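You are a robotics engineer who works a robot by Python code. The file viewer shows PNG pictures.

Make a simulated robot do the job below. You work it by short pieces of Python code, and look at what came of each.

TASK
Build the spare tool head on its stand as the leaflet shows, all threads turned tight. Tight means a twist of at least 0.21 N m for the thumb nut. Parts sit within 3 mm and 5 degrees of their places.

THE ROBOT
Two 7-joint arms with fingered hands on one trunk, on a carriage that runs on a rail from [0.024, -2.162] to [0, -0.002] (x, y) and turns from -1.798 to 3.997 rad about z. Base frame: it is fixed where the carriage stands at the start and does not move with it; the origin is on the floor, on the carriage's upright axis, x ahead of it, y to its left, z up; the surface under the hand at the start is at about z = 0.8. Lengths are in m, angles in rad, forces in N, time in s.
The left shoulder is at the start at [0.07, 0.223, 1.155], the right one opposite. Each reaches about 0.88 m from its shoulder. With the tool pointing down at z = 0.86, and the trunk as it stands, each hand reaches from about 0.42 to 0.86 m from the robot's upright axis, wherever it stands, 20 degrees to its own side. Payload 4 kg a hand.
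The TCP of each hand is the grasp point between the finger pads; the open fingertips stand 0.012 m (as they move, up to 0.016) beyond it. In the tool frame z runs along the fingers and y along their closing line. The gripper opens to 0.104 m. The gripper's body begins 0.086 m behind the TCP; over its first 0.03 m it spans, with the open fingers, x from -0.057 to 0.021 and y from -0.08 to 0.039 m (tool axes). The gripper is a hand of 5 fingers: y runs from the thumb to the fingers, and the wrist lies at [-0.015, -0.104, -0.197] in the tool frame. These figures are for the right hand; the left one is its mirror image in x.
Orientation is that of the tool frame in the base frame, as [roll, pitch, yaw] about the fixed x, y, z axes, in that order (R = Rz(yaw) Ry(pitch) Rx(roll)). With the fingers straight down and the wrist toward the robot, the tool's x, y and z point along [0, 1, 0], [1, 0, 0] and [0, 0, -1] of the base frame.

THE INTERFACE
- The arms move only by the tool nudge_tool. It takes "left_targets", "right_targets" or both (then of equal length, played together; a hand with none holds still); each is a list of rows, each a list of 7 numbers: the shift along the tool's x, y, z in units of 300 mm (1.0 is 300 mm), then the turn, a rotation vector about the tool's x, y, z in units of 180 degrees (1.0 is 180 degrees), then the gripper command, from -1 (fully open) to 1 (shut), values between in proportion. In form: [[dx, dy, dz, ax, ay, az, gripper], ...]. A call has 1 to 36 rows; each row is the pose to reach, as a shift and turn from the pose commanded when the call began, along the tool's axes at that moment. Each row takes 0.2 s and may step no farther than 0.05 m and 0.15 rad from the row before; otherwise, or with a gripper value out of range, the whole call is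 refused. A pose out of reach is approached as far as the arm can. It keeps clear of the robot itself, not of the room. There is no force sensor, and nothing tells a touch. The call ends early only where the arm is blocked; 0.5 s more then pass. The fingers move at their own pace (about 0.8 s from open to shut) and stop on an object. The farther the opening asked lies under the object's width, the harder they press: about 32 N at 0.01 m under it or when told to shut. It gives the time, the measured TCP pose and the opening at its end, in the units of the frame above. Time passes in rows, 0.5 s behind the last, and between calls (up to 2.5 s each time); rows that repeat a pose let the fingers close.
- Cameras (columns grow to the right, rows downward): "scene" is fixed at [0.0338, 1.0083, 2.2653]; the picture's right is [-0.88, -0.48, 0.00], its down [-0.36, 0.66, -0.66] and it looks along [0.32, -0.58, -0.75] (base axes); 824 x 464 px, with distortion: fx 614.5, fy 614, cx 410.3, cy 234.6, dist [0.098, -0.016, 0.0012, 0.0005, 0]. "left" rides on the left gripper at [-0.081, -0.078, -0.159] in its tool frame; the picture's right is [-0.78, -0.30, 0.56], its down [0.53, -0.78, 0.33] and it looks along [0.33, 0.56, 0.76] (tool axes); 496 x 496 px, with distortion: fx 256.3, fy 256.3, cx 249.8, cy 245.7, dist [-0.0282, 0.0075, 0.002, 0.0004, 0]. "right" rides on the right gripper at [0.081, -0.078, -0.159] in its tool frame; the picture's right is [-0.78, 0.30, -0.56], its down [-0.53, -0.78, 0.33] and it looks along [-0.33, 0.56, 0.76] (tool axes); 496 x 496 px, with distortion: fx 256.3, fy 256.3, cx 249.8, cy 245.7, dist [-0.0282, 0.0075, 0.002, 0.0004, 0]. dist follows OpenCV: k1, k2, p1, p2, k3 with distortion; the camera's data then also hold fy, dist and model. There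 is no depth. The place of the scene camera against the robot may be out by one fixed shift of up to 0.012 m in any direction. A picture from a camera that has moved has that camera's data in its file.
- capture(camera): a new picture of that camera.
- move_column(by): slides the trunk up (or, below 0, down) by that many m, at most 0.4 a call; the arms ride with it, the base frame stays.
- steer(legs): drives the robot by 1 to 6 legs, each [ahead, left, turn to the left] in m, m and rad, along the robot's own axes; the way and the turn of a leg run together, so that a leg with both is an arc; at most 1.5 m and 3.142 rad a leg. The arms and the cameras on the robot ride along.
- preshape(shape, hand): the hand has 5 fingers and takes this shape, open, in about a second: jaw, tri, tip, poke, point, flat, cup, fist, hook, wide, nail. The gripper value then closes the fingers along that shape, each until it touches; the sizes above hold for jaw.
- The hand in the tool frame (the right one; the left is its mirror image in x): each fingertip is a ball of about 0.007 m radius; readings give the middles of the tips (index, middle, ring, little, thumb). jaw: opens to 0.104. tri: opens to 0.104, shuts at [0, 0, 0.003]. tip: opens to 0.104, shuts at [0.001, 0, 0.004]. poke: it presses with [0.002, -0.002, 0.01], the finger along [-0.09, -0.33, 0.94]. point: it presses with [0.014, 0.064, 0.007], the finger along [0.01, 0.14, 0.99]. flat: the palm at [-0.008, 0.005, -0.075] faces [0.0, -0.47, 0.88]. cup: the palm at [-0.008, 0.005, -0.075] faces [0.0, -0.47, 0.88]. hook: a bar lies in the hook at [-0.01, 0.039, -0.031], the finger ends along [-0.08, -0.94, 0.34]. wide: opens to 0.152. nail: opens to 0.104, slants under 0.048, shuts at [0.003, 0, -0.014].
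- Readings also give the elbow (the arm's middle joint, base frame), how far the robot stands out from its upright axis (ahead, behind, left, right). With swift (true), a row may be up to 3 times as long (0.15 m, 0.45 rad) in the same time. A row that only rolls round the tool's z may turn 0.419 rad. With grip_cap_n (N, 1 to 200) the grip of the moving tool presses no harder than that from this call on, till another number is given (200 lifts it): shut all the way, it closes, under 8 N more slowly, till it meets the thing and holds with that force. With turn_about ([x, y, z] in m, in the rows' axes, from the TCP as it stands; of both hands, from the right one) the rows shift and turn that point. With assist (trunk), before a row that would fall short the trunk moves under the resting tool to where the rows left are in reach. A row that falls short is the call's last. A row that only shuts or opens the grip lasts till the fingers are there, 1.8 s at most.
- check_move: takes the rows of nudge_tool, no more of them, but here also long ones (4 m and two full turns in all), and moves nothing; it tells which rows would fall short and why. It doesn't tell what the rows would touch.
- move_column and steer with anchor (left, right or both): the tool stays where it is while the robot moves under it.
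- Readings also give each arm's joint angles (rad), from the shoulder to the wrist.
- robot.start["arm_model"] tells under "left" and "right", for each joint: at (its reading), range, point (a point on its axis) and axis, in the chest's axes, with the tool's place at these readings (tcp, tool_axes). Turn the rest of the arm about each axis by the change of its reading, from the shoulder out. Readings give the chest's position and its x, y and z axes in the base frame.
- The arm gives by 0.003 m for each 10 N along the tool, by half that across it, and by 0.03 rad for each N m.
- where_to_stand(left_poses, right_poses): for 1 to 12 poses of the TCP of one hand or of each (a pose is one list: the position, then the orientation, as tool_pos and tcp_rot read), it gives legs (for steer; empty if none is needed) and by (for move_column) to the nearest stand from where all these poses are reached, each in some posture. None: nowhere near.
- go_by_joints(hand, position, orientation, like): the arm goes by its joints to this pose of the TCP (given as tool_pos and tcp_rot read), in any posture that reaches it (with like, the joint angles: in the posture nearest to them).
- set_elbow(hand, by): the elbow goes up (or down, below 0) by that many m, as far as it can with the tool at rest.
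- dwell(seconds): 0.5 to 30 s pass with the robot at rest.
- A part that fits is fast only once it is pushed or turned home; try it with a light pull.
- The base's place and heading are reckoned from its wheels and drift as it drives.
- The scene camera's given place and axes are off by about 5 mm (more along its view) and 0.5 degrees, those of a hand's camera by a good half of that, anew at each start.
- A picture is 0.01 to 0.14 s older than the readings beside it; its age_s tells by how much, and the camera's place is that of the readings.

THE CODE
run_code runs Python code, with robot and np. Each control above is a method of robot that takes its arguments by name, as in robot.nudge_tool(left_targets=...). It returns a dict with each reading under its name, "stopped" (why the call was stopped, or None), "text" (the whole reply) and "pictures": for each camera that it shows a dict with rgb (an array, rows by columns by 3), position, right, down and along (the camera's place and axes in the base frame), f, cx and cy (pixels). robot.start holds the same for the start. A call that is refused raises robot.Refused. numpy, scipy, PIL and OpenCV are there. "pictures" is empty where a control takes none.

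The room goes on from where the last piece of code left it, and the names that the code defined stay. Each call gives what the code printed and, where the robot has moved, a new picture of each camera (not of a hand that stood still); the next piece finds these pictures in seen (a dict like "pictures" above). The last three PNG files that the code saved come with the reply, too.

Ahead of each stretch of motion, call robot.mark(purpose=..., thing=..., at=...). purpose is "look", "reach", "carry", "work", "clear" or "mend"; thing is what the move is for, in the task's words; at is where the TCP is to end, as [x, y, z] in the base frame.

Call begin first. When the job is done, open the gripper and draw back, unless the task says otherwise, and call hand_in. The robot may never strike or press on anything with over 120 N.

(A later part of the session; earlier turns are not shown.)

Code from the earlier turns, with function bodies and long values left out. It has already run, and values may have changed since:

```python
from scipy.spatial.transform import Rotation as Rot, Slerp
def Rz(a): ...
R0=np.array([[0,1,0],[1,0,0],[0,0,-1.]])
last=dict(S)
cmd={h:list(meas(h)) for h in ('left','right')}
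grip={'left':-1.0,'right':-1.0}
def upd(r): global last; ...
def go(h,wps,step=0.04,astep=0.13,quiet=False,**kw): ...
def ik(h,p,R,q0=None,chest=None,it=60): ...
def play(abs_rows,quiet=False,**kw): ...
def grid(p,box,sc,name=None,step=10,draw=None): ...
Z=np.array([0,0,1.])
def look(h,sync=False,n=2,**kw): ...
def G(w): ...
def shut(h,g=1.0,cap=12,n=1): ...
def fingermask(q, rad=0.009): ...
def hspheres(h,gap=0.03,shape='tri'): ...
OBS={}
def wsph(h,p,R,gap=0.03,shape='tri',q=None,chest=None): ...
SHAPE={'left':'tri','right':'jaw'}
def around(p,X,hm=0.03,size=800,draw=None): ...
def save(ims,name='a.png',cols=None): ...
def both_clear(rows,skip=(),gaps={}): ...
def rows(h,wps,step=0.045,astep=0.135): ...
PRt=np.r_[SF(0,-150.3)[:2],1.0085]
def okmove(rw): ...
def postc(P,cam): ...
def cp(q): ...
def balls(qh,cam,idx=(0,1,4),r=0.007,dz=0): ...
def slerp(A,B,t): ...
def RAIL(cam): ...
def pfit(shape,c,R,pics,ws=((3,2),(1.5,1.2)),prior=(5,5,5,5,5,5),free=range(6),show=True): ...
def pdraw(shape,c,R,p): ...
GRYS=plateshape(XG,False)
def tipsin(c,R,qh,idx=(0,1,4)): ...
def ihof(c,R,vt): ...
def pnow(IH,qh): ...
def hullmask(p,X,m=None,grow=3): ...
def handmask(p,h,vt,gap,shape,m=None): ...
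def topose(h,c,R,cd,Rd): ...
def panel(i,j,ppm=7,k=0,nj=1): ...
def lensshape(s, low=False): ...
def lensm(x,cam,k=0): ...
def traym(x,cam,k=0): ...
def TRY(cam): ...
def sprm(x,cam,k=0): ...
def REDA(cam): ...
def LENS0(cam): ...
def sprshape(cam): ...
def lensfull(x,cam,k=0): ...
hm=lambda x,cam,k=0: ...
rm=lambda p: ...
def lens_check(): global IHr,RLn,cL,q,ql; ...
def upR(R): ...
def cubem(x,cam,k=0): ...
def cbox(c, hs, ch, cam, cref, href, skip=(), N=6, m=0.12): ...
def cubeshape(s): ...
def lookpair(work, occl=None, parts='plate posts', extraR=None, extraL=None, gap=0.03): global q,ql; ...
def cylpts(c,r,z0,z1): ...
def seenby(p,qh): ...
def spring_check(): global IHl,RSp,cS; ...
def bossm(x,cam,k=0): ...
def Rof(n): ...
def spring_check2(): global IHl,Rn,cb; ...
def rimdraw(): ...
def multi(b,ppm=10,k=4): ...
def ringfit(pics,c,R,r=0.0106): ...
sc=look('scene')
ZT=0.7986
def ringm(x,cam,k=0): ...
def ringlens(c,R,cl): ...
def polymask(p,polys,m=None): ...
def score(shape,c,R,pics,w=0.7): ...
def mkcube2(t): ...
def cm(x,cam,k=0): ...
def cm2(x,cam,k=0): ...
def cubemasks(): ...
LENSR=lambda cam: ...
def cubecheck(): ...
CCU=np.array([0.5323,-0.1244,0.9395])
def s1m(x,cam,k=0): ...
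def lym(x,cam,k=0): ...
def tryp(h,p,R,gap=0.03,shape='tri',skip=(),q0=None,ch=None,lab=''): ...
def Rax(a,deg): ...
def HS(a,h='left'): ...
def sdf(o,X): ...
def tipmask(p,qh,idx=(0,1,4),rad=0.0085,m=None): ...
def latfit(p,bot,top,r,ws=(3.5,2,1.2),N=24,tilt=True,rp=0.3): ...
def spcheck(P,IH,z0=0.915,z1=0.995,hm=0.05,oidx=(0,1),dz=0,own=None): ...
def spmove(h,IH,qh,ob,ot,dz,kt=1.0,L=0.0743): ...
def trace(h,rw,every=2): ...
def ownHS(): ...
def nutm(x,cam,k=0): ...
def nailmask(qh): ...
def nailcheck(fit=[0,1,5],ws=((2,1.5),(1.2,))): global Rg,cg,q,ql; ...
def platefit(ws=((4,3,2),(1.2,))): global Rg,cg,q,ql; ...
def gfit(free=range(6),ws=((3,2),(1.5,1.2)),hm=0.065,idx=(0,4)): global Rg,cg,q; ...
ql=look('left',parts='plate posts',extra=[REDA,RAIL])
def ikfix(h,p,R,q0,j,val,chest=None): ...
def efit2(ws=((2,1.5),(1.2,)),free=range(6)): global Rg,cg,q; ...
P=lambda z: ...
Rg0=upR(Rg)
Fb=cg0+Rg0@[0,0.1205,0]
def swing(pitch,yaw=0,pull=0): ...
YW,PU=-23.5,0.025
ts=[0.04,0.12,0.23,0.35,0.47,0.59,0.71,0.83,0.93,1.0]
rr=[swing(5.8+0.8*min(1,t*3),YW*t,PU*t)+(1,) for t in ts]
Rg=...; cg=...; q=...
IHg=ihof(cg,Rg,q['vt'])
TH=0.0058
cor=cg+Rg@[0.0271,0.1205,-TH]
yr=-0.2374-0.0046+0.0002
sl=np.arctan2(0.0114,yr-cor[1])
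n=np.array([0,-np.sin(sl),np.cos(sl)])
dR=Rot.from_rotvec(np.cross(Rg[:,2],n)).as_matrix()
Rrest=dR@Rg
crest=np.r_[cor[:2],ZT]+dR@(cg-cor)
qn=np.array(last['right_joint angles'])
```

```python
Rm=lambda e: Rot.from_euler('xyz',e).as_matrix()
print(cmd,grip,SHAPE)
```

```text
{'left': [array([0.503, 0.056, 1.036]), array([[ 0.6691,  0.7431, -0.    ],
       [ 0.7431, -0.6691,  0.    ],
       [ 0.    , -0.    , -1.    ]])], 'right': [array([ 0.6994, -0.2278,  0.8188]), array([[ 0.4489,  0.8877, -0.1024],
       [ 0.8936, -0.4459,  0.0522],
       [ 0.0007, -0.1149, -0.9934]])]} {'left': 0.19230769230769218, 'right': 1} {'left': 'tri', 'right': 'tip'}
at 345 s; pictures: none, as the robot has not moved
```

```python
print(type(cg),cg,Rg, crest,Rrest,cor)
try:
    platefit()
except Exception as e:
    import traceback;traceback.print_exc()
s_=robot.capture(camera='scene')
from PIL import Image
im=s_['pictures']['scene']['rgb'] if 'pictures' in s_ else s_['rgb']
Image.fromarray(np.array(im).astype('uint8')).resize((1648,928),Image.LANCZOS).save('b.png')
print(last['right_joint angles'],last['left_joint angles'])
print({k:(v if not isinstance(v,dict) else {kk:(np.round(vv,3).tolist() if isinstance(vv,np.ndarray) and vv.size<4 else (vv if np.isscalar(vv) else '..')) for kk,vv in v.items()}) for k,v in OBS.items()})
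```

```text
<class 'numpy.ndarray'> [ 0.7859 -0.2733  0.8182] [[-0.4486  0.8886  0.0957]
 [-0.8937 -0.4458 -0.0495]
 [-0.0013 -0.1077  0.9942]] [ 0.7851 -0.2733  0.8126] [[-0.453   0.8915  0.0002]
 [-0.8867 -0.4505 -0.1037]
 [-0.0924 -0.0472  0.9946]] [ 0.8803 -0.351   0.7995]
r141 reg: leaf 0 edges 71 med px 0.21 d mm [0.5 1.3 0.9] sd [0.19 0.18 0.16]
  vis tcp [ 697.3 -228.4  819.5] vis-cmd [-2.1 -0.6  0.7] [-0.04  0.35 -0.04]
l124 reg: leaf 1 edges 347 med px 0.24 d mm [ 0.4 -0.3 -0.6] sd [0.19 0.2  0.29]
  vis tcp [ 505.1   57.6 1034.4] vis-cmd [ 2.1  1.6 -1.6] [-0.11  0.08  0.12]
fit [ 785.88 -273.28  818.37   -0.09    0.03    0.03] 
 sd [0.1  0.13 0.2  0.21 0.13 0.05] n [154, 86] med px 0.15
tips in the part frame [[-1.1, -71.3, 4.0], [-1.2, -127.6, 4.3]]
[[0.7, 27.400000000000002, -14.0], [0.8, -28.9, -13.6]] 0.0404
underside over table: near 25.8 far -0.5 roll -0.01 in-hand pitch -0.64
[1.44, 0.145, -2.011, 0.969, 1.136, -1.045, 1.573] [0.951, 1.016, -0.756, 2.07, 1.316, -1.311, 0.15]
{'table': ('b', array([ 0.7, -0.2]), array([0.345, 0.85 ]), 0.7, 0.799, 0), 'wall': ('p', array([1.03, 0.  , 0.  ]), array([-1.,  0.,  0.])), 'stand': ('b', array([ 0.543 , -0.1684]), array([0.067, 0.128]), 0.799, 0.8553, 0.58), 'postL': ('c', array([ 0.5319, -0.0625]), 0.004, 0.85, 1.009), 'postR': ('c', array([ 0.534 , -0.2745]), 0.004, 0.85, 1.009), 'ringlight': ('c', array([ 0.5325, -0.1245]), 0.046, 0.85, 0.888), 'block': ('b', array([ 0.4709, -0.4683]), array([0.061, 0.109]), 0.799, 0.841, 0.56), 'tray': ('b', array([0.4641, 0.1299]), array([0.0596, 0.1145]), 0.798, np.float64(0.8122888208127579), np.float64(0.6045862264782041)), 'ctrl': ('c', array([ 0.59, -0.36]), 0.028, 0.799, 0.89), 'changer': ('c', array([ 0.4962, -0.4705]), 0.025, 0.84, np.float64(0.864716184413373)), 'sensor':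 ('b', array([ 0.4961, -0.1888]), array([0.0075, 0.014 ]), 0.855, 0.88, 0), 'nozzle': ('c', array([ 0.5335, -0.2247]), 0.009, 0.855, 0.8693), 'bit': ('c', array([ 0.5335, -0.2247]), 0.004, 0.869, 0.919), 'nut1': ('c', array([ 0.4224, -0.0326]), 0.0145, 0.798, 0.812), 'nut2': ('c', array([ 0.4069, -0.246 ]), 0.0145, 0.798, 0.812), 'spL': ('c', array([ 0.532 , -0.0623]), 0.011, 0.855, 0.9052), 'spR': ('c', array([ 0.5339, -0.2747]), 0.011, 0.855, 0.9052), 'railR': ('b', array([ 0.7285, -0.2374]), array([0.0715, 0.0046]), 0.798, 0.81, 0.6), 'railL': ('b', array([ 0.7268, -0.088 ]), array([0.0715, 0.0046]), 0.798, 0.81, 0.6), 'pin0': ('c', array([0.491, 0.218]), 0.004, 0.81, 0.824), 'pin1': ('c', array([0.491, 0.162]), 0.004, 0.81, 0.824), 'pin2': ('c', array([0.491, 0.105]), 0.008, 0.81, 0.824), 'pin3': ('c', array([0.433, 0.218]), 0.004, 0.81, 0.824), 'pin4': ('c', array([0.433, 0.162]), 0.004, 0.81, 0.824), 'red': ('b', array([ 0.5338, -0.1688]), array([0.027, 0.12 ]), 0.9053, 0.9125, 0.54), 'boss': ('c', array([ 0.5342, -0.225 ]), 0.016, 0.9125, 0.917), 'lens': ('c', array([ 0.5317, -0.1243]), 0.021, 0.9125, 0.9295), 'lenstop': ('c', array([ 0.5317, -0.1243]), 0.0122, 0.9125, 0.947), 'spring': ('c', array([ 0.5342, -0.2249]), 0.012, 0.9125, 0.938), 'bluering': ('c', array([ 0.5317, -0.1243]), 0.0168, 0.9125, 0.939), 'cube': ('b', array([ 0.5323, -0.1244]), array([0.02  , 0.0185]), 0.947, 0.981, 0), 'leaflet': ('leaf', array([0.9044, 0.1806, 0.9516]), array([-0.863 ,  0.0775,  0.4993])), 'battery': ('c', array([ 0.59, -0.36]), 0.022, 0.799, 0.895), 'silR': ('c', array([ 0.5339, -0.2747]), 0.011, 0.9125, 0.9885), 'silL': ('c', array([ 0.532 , -0.0623]), 0.011, 0.9125, 0.9885), 'grey': ('b', array([ 0.7928, -0.3324]), array([0.1205, 0.0271]), 0.799, 0.8058, np.float64(-3.312968653303258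))}
at 345 s; pictures: a.png, b.png
```

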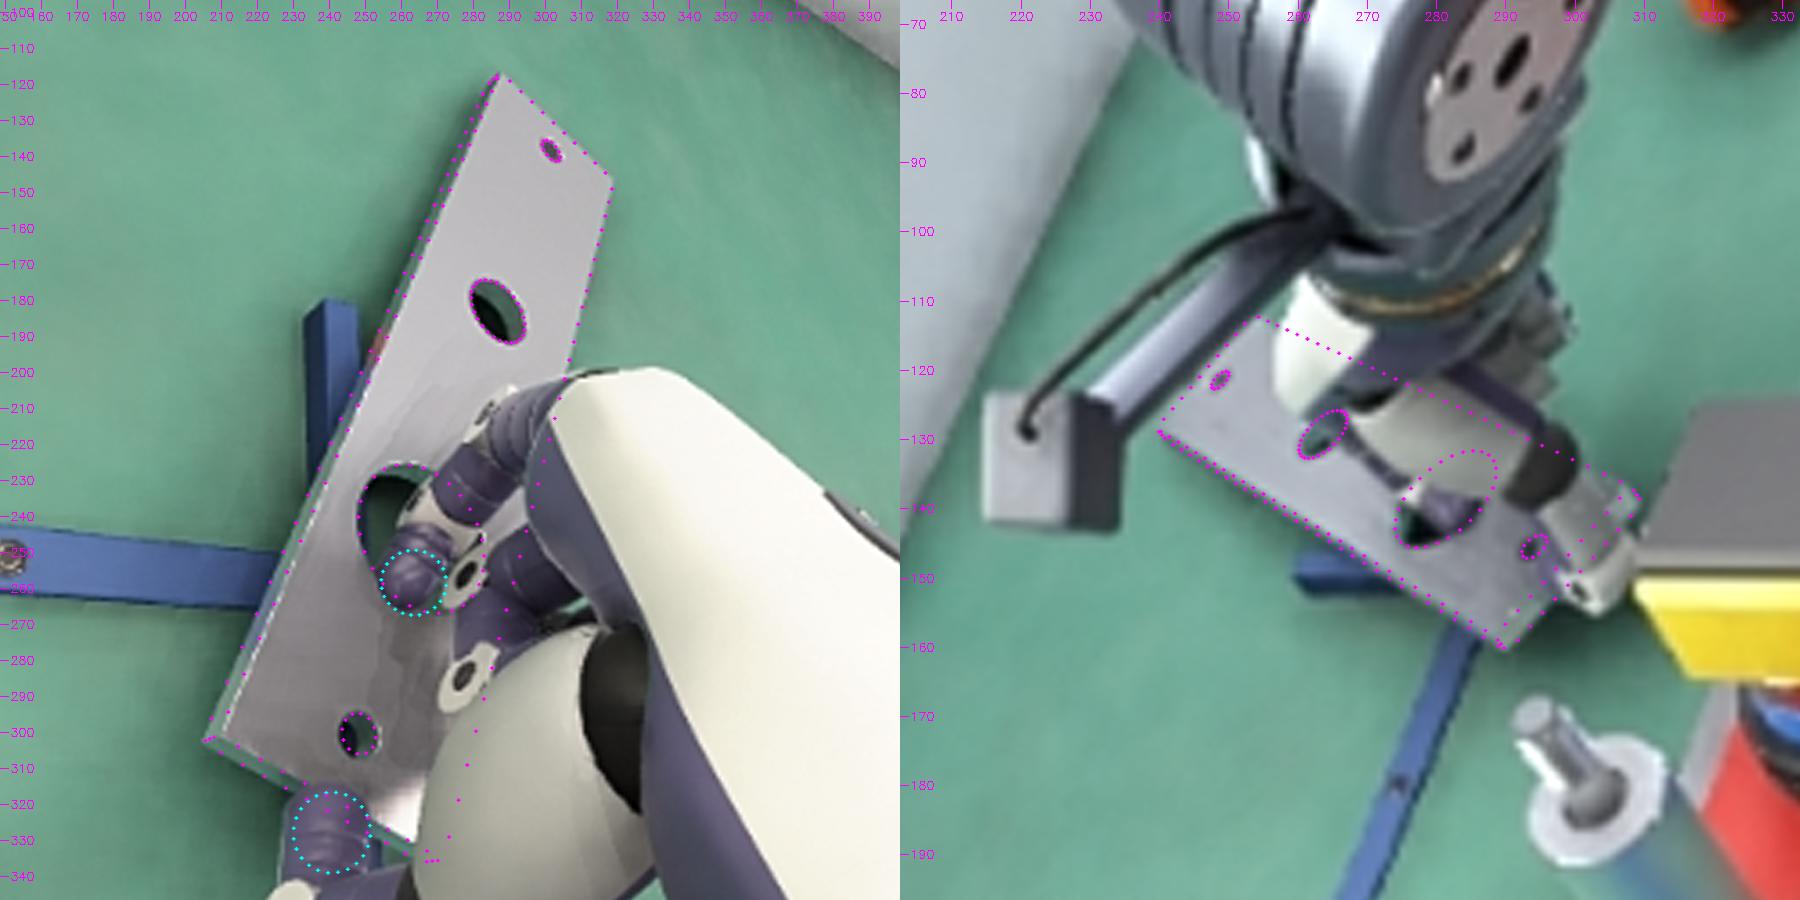

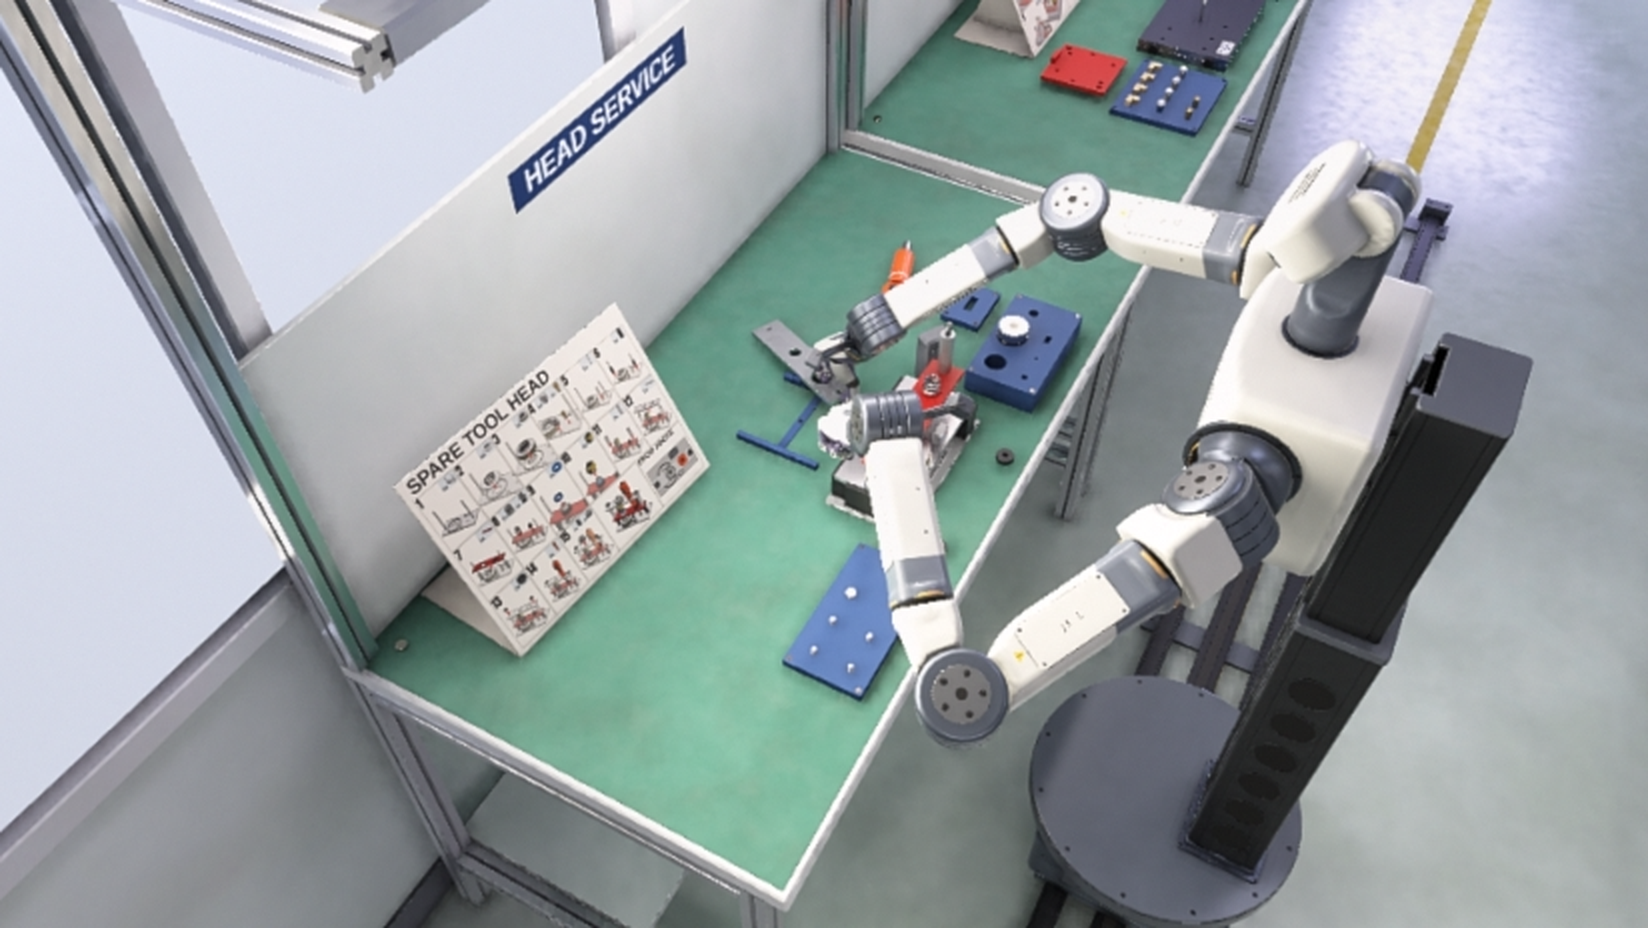

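```python
def railgap(c,R,th=0.0058):
    # min height of plate underside above the rail top and the table
    uu,vv=np.meshgrid(np.linspace(-0.0271,0.0271,28),np.linspace(-0.1205,0.1205,242))
    X=c+np.stack([uu.ravel(),vv.ravel(),np.full(uu.size,-th)],1)@R.T
    o=OBS['railR'];m=(np.abs(X[:,0]-o[1][0])<o[2][0])&(np.abs(X[:,1]-(o[1][1]+(X[:,0]-o[1][0])*np.sin(np.radians(0.6))))<o[2][1])
    i=np.where(m)[0][X[m,2].argmin()]
    return round((X[i,2]-0.810)*1e3,1),(X[i]*1e3).round(0).tolist(),round((X[:,2].min()-ZT)*1e3,1)
print(railgap(cg,Rg),railgap(crest,Rrest))
for f in(0.3,0.45,0.55,0.7,1):
    Rf=slerp(Rg,Rrest,f);lc=Rg.T@(cor-cg);cf=cor-Rf@lc
    p,R=topose('right',cg,Rg,cf,Rf)
    print(f,railgap(cf,Rf),(p*1e3).round(1));tryp('right',p,R,0.04,'tip',skip=('grey',),lab=str(f))
```

```text
(np.float64(4.4), [783.0, -241.0, 814.0], np.float64(0.9)) (np.float64(-0.0), [679.0, -242.0, 810.0], np.float64(0.0))
0.3 (np.float64(3.4), [783.0, -241.0, 813.0], np.float64(0.9)) [ 699.2 -227.5  815.6]
0.3 err 0.0 q [1.43, 0.15, -2.02, 0.99, 1.1, -1.02, 1.63] margin 0.55 [(-10.5, 'railR', 'index'), (0.5, 'table', 'index'), (14.5, 'postR', 'forearm')]
0.45 (np.float64(2.8), [783.0, -241.0, 813.0], np.float64(0.9)) [ 699.2 -227.4  814. ]
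0.45 err 0.0 q [1.43, 0.16, -2.03, 1.01, 1.08, -1.01, 1.66] margin 0.54 [(-11.8, 'railR', 'index'), (-0.8, 'table', 'index'), (11.7, 'postR', 'forearm')]
0.55 (np.float64(2.5), [783.0, -241.0, 812.0], np.float64(0.9)) [ 699.1 -227.3  812.9]
0.55 err 0.0 q [1.43, 0.16, -2.03, 1.02, 1.06, -1.0, 1.67] margin 0.54 [(-12.5, 'railR', 'index'), (-1.7, 'table', 'index'), (10.0, 'postR', 'forearm')]
0.7 (np.float64(2.0), [783.0, -241.0, 812.0], np.float64(0.9)) [ 699.1 -227.2  811.3]
0.7 err 0.0 q [1.43, 0.17, -2.03, 1.03, 1.04, -0.99, 1.7] margin 0.53 [(-12.6, 'railR', 'index'), (-3.1, 'table', 'index'), (7.3, 'postR', 'forearm')]
1 (np.float64(0.8), [679.0, -242.0, 811.0], np.float64(0.9)) [ 699.2 -226.8  808.1]
1 err 0.1 q [1.43, 0.18, -2.05, 1.06, 1.0, -0.96, 1.76] margin 0.52 [(-12.2, 'railR', 'index'), (-5.8, 'table', 'index'), (2.2, 'postR', 'forearm')]
at 345 s; pictures: none, as the robot has not moved
```

```python
f=0.75;Rf=slerp(Rg,Rrest,f);lc=Rg.T@(cor-cg);cf=cor-Rf@lc
p,R=topose('right',cg,Rg,cf,Rf)
robot.mark(purpose='carry',thing='grey top plate (onto the rack rail)',at=p.tolist())
go('right',[(p,R,1,0.003)],astep=0.03)
go('right',[(p+Z*0.002,R,G(0.047)),(p+Z*0.003,R,G(0.047))])
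cg,Rg=crest.copy(),Rrest.copy()
efit2(ws=((4,3,2),(1.2,)))
print(railgap(cg,Rg))
```

```text
right pos [ 0.6997 -0.2289  0.811 ] err mm [ 0.5 -1.8  0.2] rot err deg [-0.    0.24  0.24] gap 0.0404 t 346.8
right pos [ 0.6971 -0.2288  0.8131] err mm [-2.1 -1.7 -0.7] rot err deg [ 0.13  0.11 -0.17] gap 0.0482 t 347.6
r142 reg: leaf 0 edges 79 med px 0.18 d mm [-0.1  2.4 -0.4] sd [0.17 0.16 0.14]
  vis tcp [ 697.6 -227.   813.9] vis-cmd [-1.6  0.1  0.1] [ 0.14  0.28 -0.29]
fit [ 785.4  -272.51  813.3     0.04   -0.04    0.  ] 
 sd [0.12 0.15 0.25 0.21 0.13 0.04] n [158] med px 0.14
tips in the part frame [[-1.6, -68.6, 8.8], [-1.3, -130.1, 10.3]]
[[0.5, 29.9, -14.0], [-0.4, -31.6, -14.0]] 0.0482 tilt [-5.87 -2.81]
(np.float64(0.6), [666.0, -242.0, 811.0], np.float64(0.3))
at 348 s; pictures: scene, right, a.png
```

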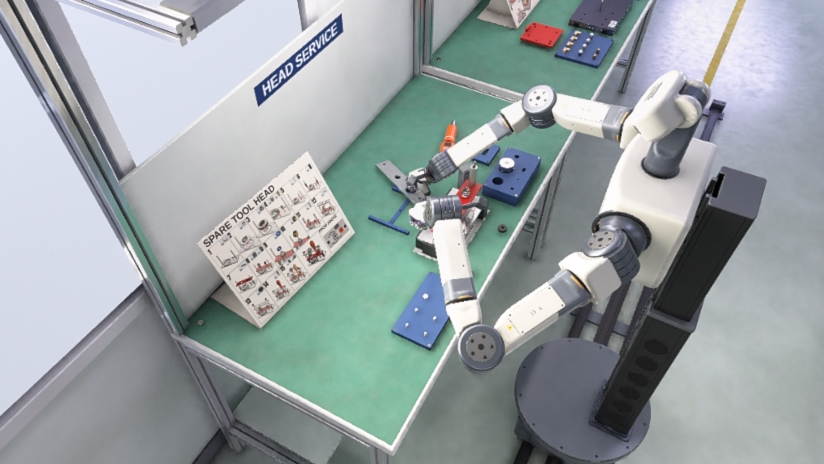

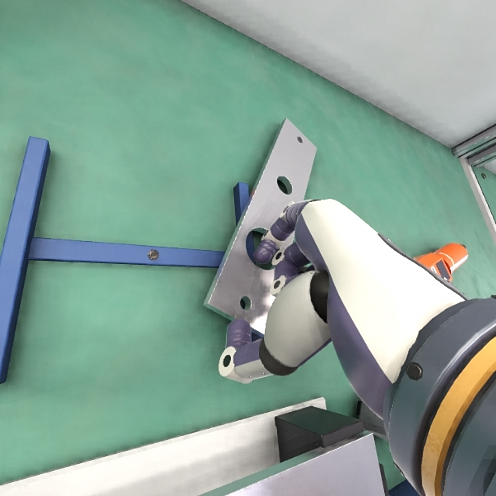

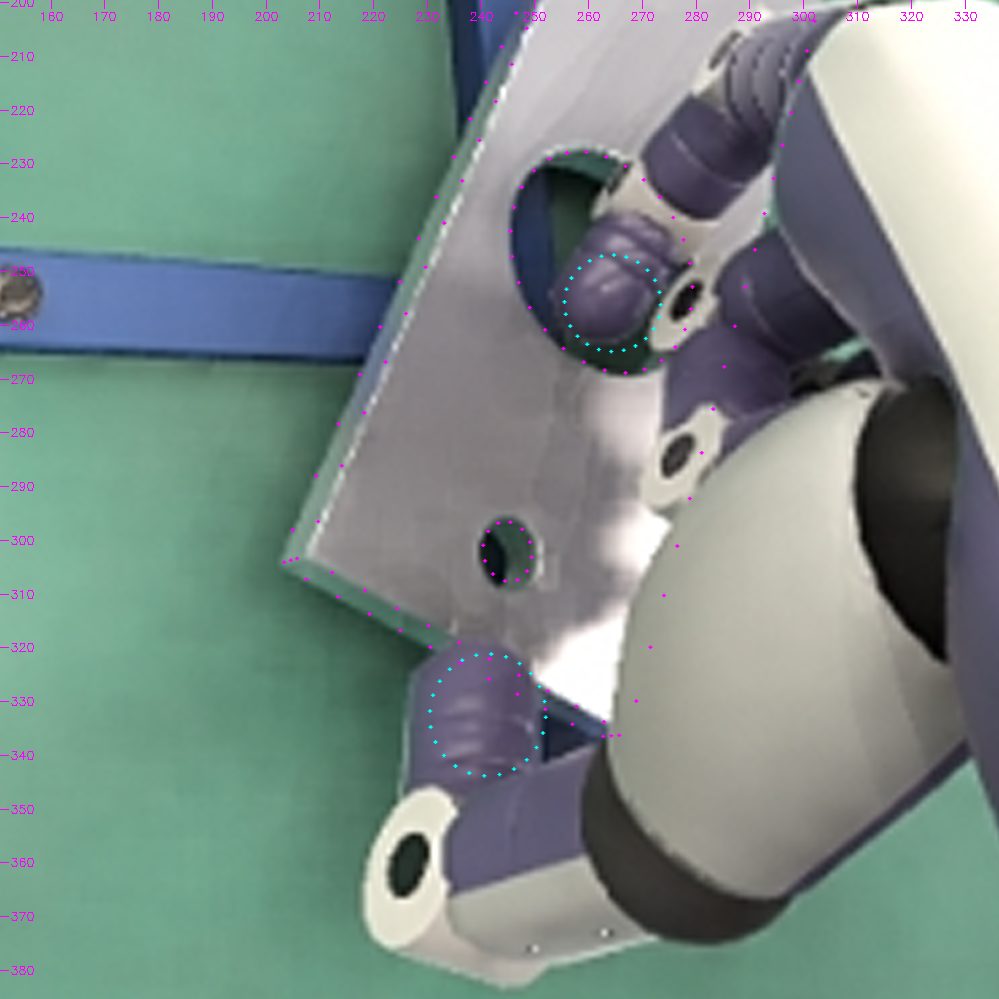

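```python
A,nm=hspheres('right',0.055,'tip');print([(n_,(a*1e3).round(0).tolist()) for n_,a in zip(nm,A) if a[2]>-0.04])
Rt=np.stack([-Rg[:,0],Rg[:,1],-Rg[:,2]],1)
OBS.pop('grey',None)
for lab,R_ in(('match',Rt),('half',slerp(Rt,upR(Rg)@Rg.T@Rt,0.5)),('level',upR(Rg)@Rg.T@Rt)):
    p=cg+Rg@[0,-0.0121,-0.002]-R_@[0.001,0,0.003]
    print((p*1e3).round(1));tryp('right',p,R_,0.058,'tip',skip=('table','railR'),lab=lab)
```

```text
[('index', [1.0, 34.0, 5.0, 8.0]), ('index', [1.0, 36.0, -4.0, 9.0]), ('index', [1.0, 38.0, -12.0, 10.0]), ('index', [1.0, 40.0, -22.0, 10.0]), ('index', [1.0, 42.0, -33.0, 10.0]), ('middle', [-14.0, -8.0, -35.0, 9.0]), ('middle', [-15.0, 3.0, -32.0, 10.0]), ('middle', [-16.0, 14.0, -30.0, 10.0]), ('ring', [-27.0, -8.0, -38.0, 9.0]), ('ring', [-28.0, 3.0, -36.0, 10.0]), ('ring', [-29.0, 14.0, -33.0, 10.0]), ('thumb', [-0.0, -34.0, 4.0, 10.0]), ('thumb', [-0.0, -37.0, -8.0, 11.0]), ('thumb', [-0.0, -40.0, -20.0, 12.0]), ('thumb', [-0.0, -38.0, -38.0, 15.0])]
[ 774.1 -268.1  814.8]
match err 0.2 q [1.35, 0.07, -1.95, 0.56, 1.2, -0.82, 1.33] margin 0.47 [(27.0, 'postR', 'forearm'), (38.3, 'silR', 'forearm'), (94.6, 'spring', 'forearm')]
[ 774.1 -267.9  814.9]
half err 0.0 q [1.34, 0.03, -1.97, 0.52, 1.18, -0.86, 1.32] margin 0.43 [(21.2, 'postR', 'forearm'), (36.1, 'silR', 'forearm'), (89.1, 'spring', 'forearm')]
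[ 774.2 -267.8  814.9]
level err 0.0 q [1.34, -0.01, -1.99, 0.47, 1.16, -0.88, 1.31] margin 0.39 [(16.2, 'postR', 'forearm'), (34.2, 'silR', 'forearm'), (83.5, 'spring', 'forearm')]
at 348 s; pictures: none, as the robot has not moved
```

```python
pg=cg+Rg@[0,-0.0121,-0.002]-Rt@[0.001,0,0.003];nrm=Rg[:,2]
p0,Rc0=cmd['right']
rw={'right':rows('right',[(p0+Z*0.018,Rc0,None),(pg+nrm*0.032,Rt,None)],step=0.03)}
both_clear(rw,skip=('table','railR'),gaps={'right':0.048});okmove(rw)
robot.mark(purpose='reach',thing='grey top plate',at=pg.tolist())
play(rw)
upd(robot.preshape(shape='tip',hand='right'));SHAPE['right']='tip';grip['right']=-1
go('right',[(pg+nrm*0.026,Rt,G(0.07)),(pg+nrm*0.014,Rt,G(0.0585))],grip_cap_n=20)
gfit()
print(np.array(last['right_fingertips']).round(4))
```

```text
rows {'right': 4} [(13.8, 'right', 'postR', 'forearm', 0), (26.9, 'right', 'silR', 'forearm', 0), (41.9, 'right', 'stand', 'thumb', 0), (42.4, 'right', 'cube', 'wrist', 0), (81.5, 'right', 'spring', 'wrist', 2), (116.9, 'right', 'ctrl', 'palm', 3)] {'right': np.float64(0.0002)} {'right': [1.4, 0.1, -1.9, 0.7, 1.2, -0.9, 1.4]}
every row is in reach
right pos [ 0.7731 -0.2732  0.8473] err mm [-1.  -1.4  0.7] rot err deg [0.03 0.38 0.04] gap 0.0468 t 348.9
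right pos [ 0.7735 -0.2723  0.8271] err mm [-0.6 -2.6 -1.6] rot err deg [-0.25  0.34 -0.09] gap 0.0606 t 351.0
r143 reg: leaf 0 edges 53 med px 0.13 d mm [0.2 0.9 0.6] sd [0.2  0.18 0.15]
  vis tcp [ 773.2 -270.6  828.1] vis-cmd [-0.9 -0.9 -0.6] [-0.02  0.23 -0.15]
fit [ 785.34 -272.44  812.82   -0.02   -0.01    0.02] 
 sd [0.05 0.04 0.11 0.19 0.1  0.03] n [154] med px 0.15
tips in the part frame [[2.5, 23.4, 10.8], [2.1, -50.3, 12.3]]
[[0.1, 35.8, 4.0], [0.0, -37.9, 3.1]] 0.0606 tilt [-5.39 -2.47]
[[ 0.0001  0.0358  0.004 ]
 [-0.0085 -0.0042 -0.048 ]
 [-0.0247 -0.0072 -0.0559]
 [-0.0375 -0.008  -0.062 ]
 [ 0.     -0.0379  0.0031]]
at 351 s; pictures: scene, right, a.png
```

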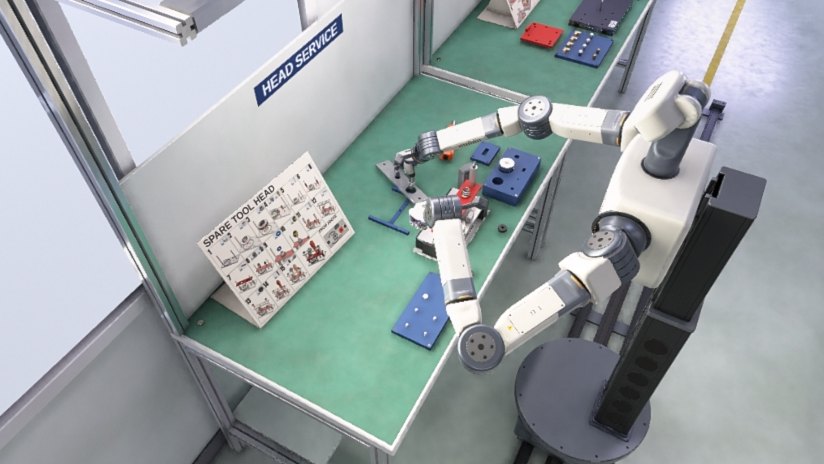

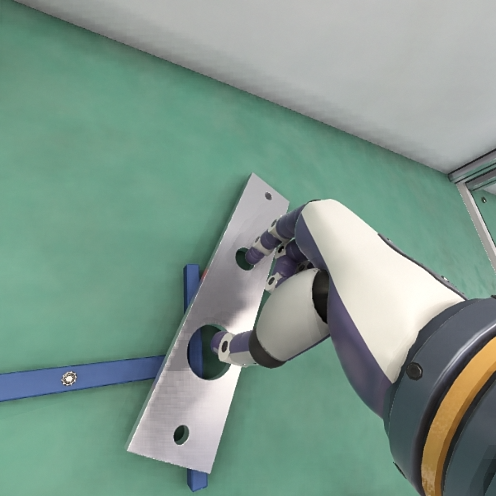

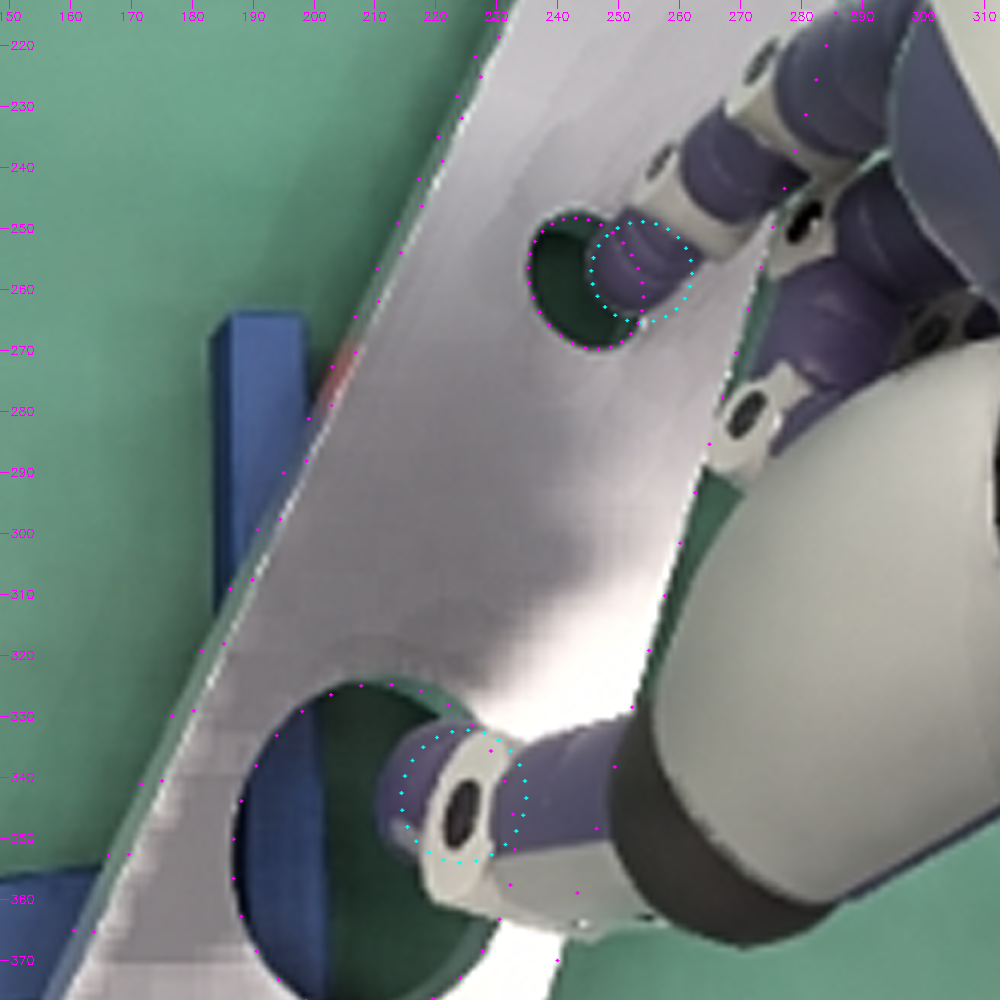

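```python
def gfit2(ws=((2,1.5),(1.2,))):
    global q,ql,cg,Rg
    q=look('right',stand=False,extra=[RAIL]);ql=look('left',parts='plate posts',extra=[REDA,RAIL])
    b=cp(ql);b['mask']=hullmask(ql,cylpts(CCU,0.027,0.9,0.982),handmask(ql,'right',q['vt'],0.06,'tip'))
    cg,Rg=pfit(GRYS,cg,Rg,[fingermask(cp(q)),b],ws=ws);tipsin(cg,Rg,q,(0,4));print(last['right_finger_gap'],'tilt',np.degrees(Rg[2,:2]).round(2))
    save([around(q,cg-Rg[:,1]*0.012,0.06,900,draw=[(balls(q,q['position'],(0,4)),(0,255,255)),pdraw(GRYS,cg,Rg,q)]),around(ql,cg,0.07,900,draw=[(balls(q,ql['position'],(0,4)),(0,255,255)),pdraw(GRYS,cg,Rg,ql)])],'a.png')
gfit2()
```

```text
r144 reg: leaf 0 edges 54 med px 0.15 d mm [0.2 0.9 0.6] sd [0.2  0.18 0.15]
  vis tcp [ 773.2 -270.6  828.1] vis-cmd [-0.9 -0.9 -0.6] [-0.02  0.23 -0.15]
l125 reg: leaf 1 edges 339 med px 0.24 d mm [ 0.4 -0.4 -0.3] sd [0.19 0.21 0.3 ]
  vis tcp [ 504.7   57.2 1035.1] vis-cmd [ 1.7  1.2 -0.9] [-0.08  0.08  0.13]
fit [ 785.75 -272.38  813.63   -0.02    0.     -0.01] 
 sd [0.04 0.04 0.08 0.17 0.09 0.03] n [157, 153] med px 0.19
tips in the part frame [[2.6, 23.0, 10.2], [2.5, -50.7, 11.1]]
0.0606 tilt [-5.92 -2.97]
at 351 s; pictures: a.png
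```

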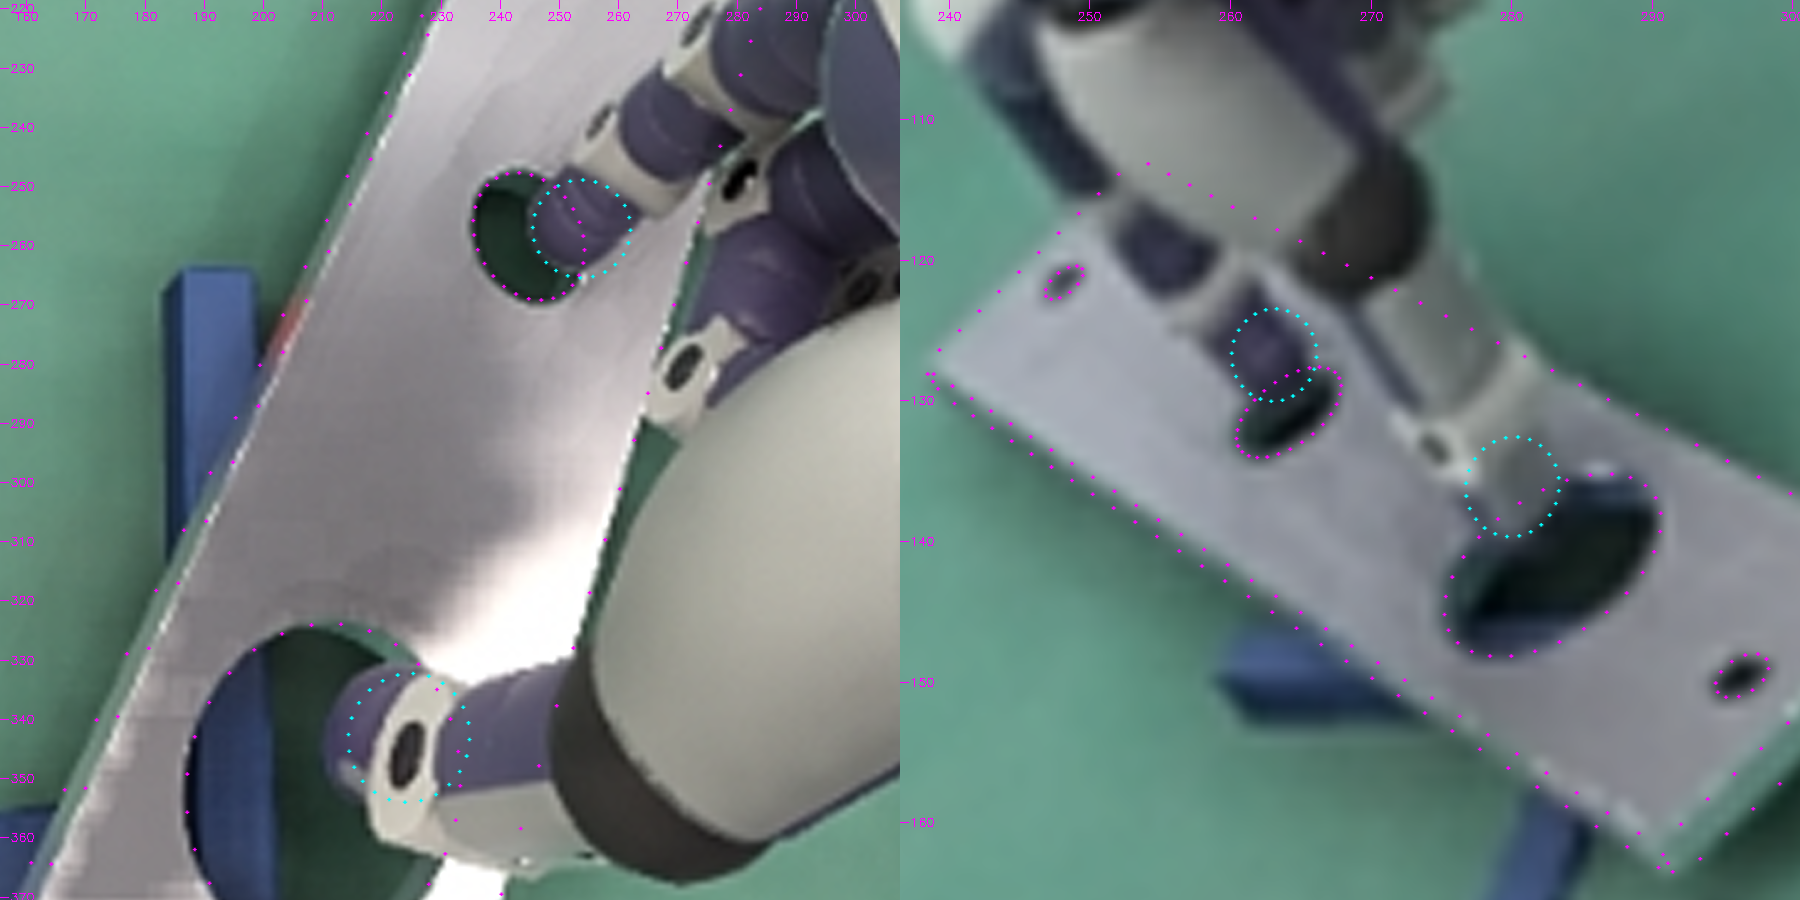

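```python
p,R=cmd['right'];nrm=Rg[:,2]
p1=p-Rg[:,0]*0.0018+Rg[:,1]*0.0004
go('right',[(p1-nrm*0.002,R,None),(p1-nrm*0.0125,R,None,0.004)])
gfit2()
```

```text
right pos [ 0.7747 -0.2687  0.8173] err mm [-0.6 -1.8  0.9] rot err deg [-0.05  0.1  -0.11] gap 0.058 t 352.3
r145 reg: leaf 0 edges 29 med px 0.12 d mm [ 0.3  0.7 -0. ] sd [0.39 0.37 1.06]
  vis tcp [ 774.6 -267.7  815.6] vis-cmd [-0.6 -0.9 -0.9] [-0.02  0.28 -0.1 ]
l126 reg: leaf 1 edges 344 med px 0.24 d mm [ 0.4 -0.5 -0.3] sd [0.19 0.22 0.29]
  vis tcp [ 504.9   57.3 1035. ] vis-cmd [ 1.9  1.3 -1. ] [-0.09  0.09  0.13]
fit [ 786.19 -272.72  813.18    0.05   -0.01   -0.01] 
 sd [0.04 0.04 0.08 0.17 0.09 0.03] n [143, 141] med px 0.17
tips in the part frame [[0.5, 23.1, -2.2], [-0.2, -50.1, -0.5]]
0.058 tilt [-5.85 -3.05]
at 352 s; pictures: scene, right, a.png
```

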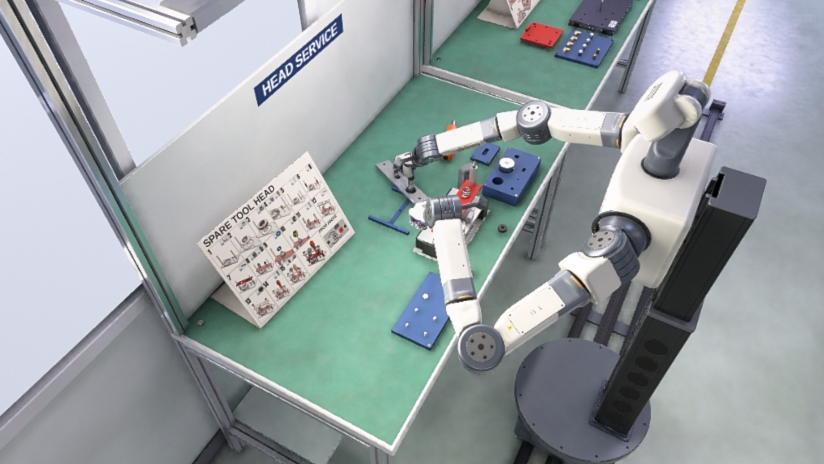

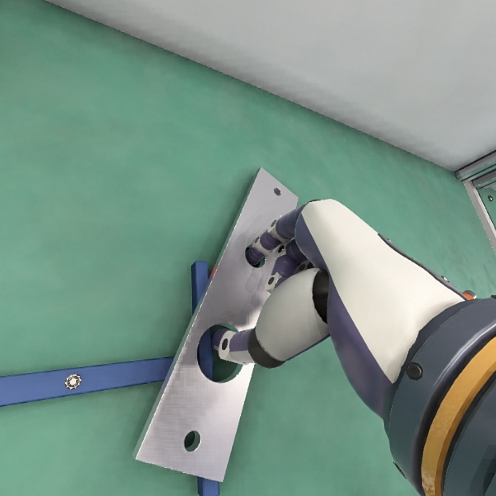

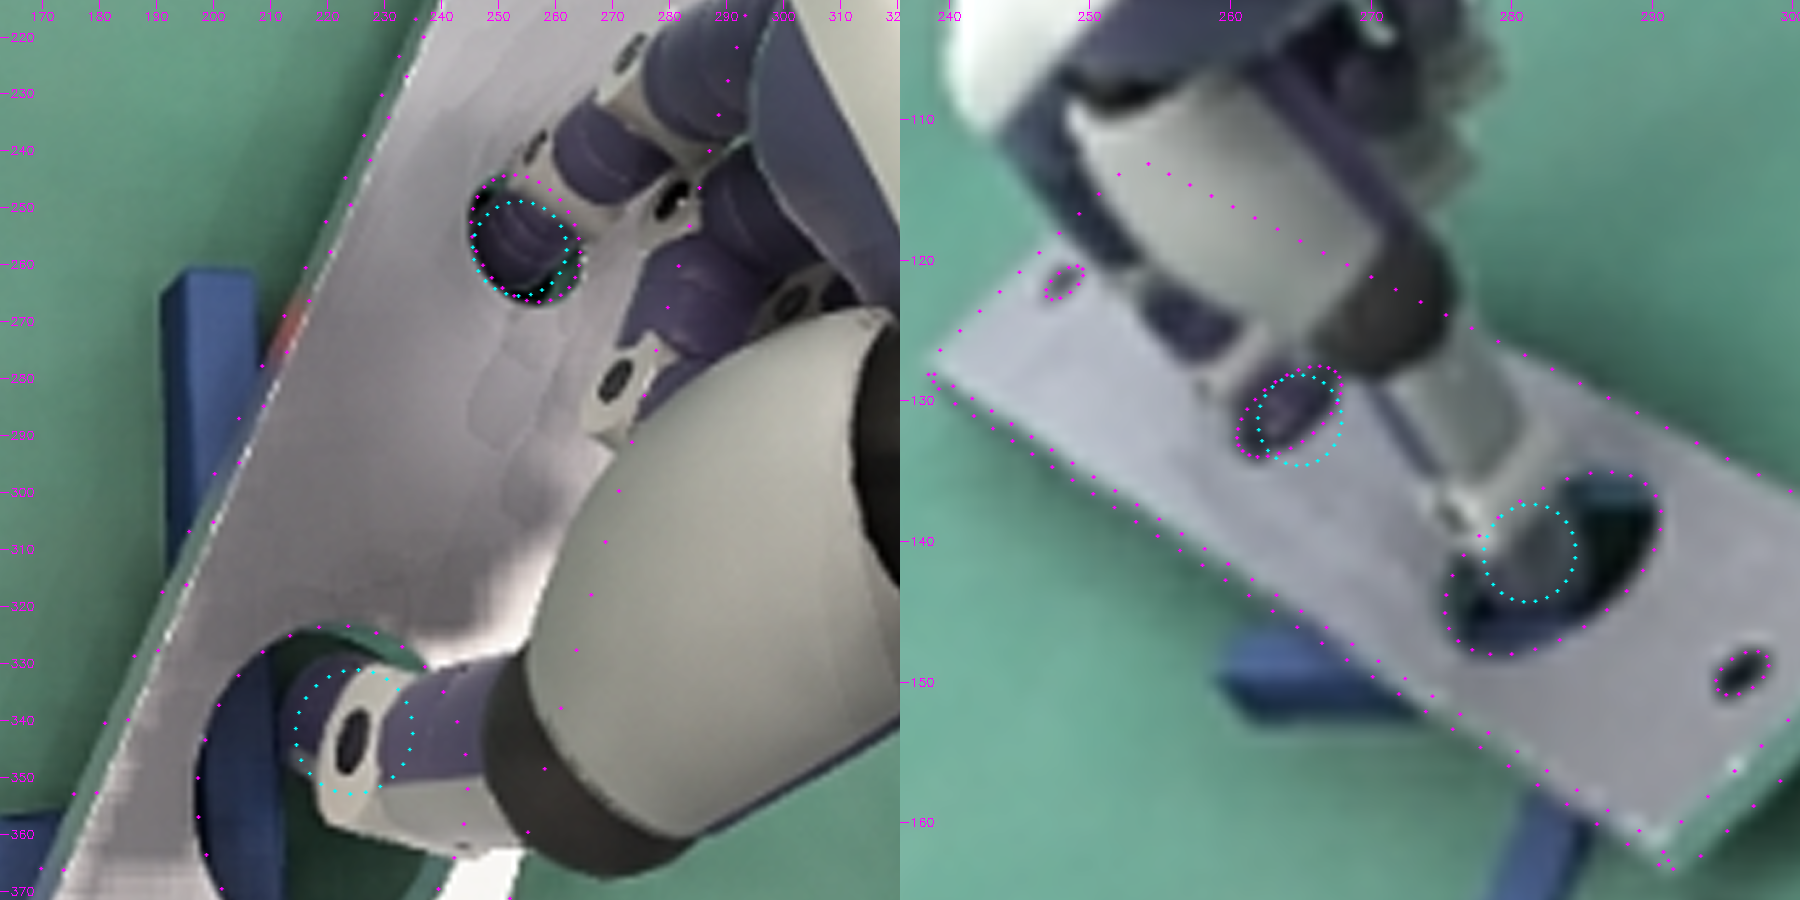

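```python
p,R=cmd['right']
p1=p-nrm*0.001+Rg[:,1]*0.0008;R1=Rax(Rg[:,0],1.0)@R
print((R1@[0,-0.036,0]-R@[0,-0.036,0])*1e3)
go('right',[(p1,R1,G(0.05))],grip_cap_n=20)
shut('right',1.0,20)
gfit2()
```

```text
[ 0.0062  0.0687 -0.6245]
right pos [ 0.7739 -0.2692  0.8155] err mm [-2.1 -2.1  0.1] rot err deg [ 0.09 -0.    0.06] gap 0.0488 t 353.0
right pos [ 0.7742 -0.2691  0.8152] err mm [-1.8 -2.  -0.2] rot err deg [ 0.09 -0.    0.18] gap 0.0427 t 353.9
[[-0.0016, 0.0294, 0.0044], [-0.0087, -0.0044, -0.0529], [0.0008, -0.0309, 0.0029]]
r146 reg: leaf 0 edges 30 med px 0.14 d mm [-0.3  1.  -0.4] sd [0.42 0.38 1.08]
  vis tcp [ 775.  -267.6  813.5] vis-cmd [-1.  -0.5 -1.9] [0.07 0.13 0.02]
l127 reg: leaf 1 edges 346 med px 0.25 d mm [ 0.4 -0.4 -0.1] sd [0.19 0.21 0.3 ]
  vis tcp [ 504.9   57.5 1035.1] vis-cmd [ 1.9  1.5 -0.9] [-0.09  0.1   0.13]
fit [ 786.63 -272.88  813.86   -0.03    0.      0.01] 
 sd [0.05 0.06 0.11 0.17 0.09 0.03] n [132, 134] med px 0.16
tips in the part frame [[2.2, 16.7, -4.8], [-0.1, -43.6, -4.4]]
0.0427 tilt [-6.4  -3.04]
at 354 s; pictures: scene, right, a.png
```

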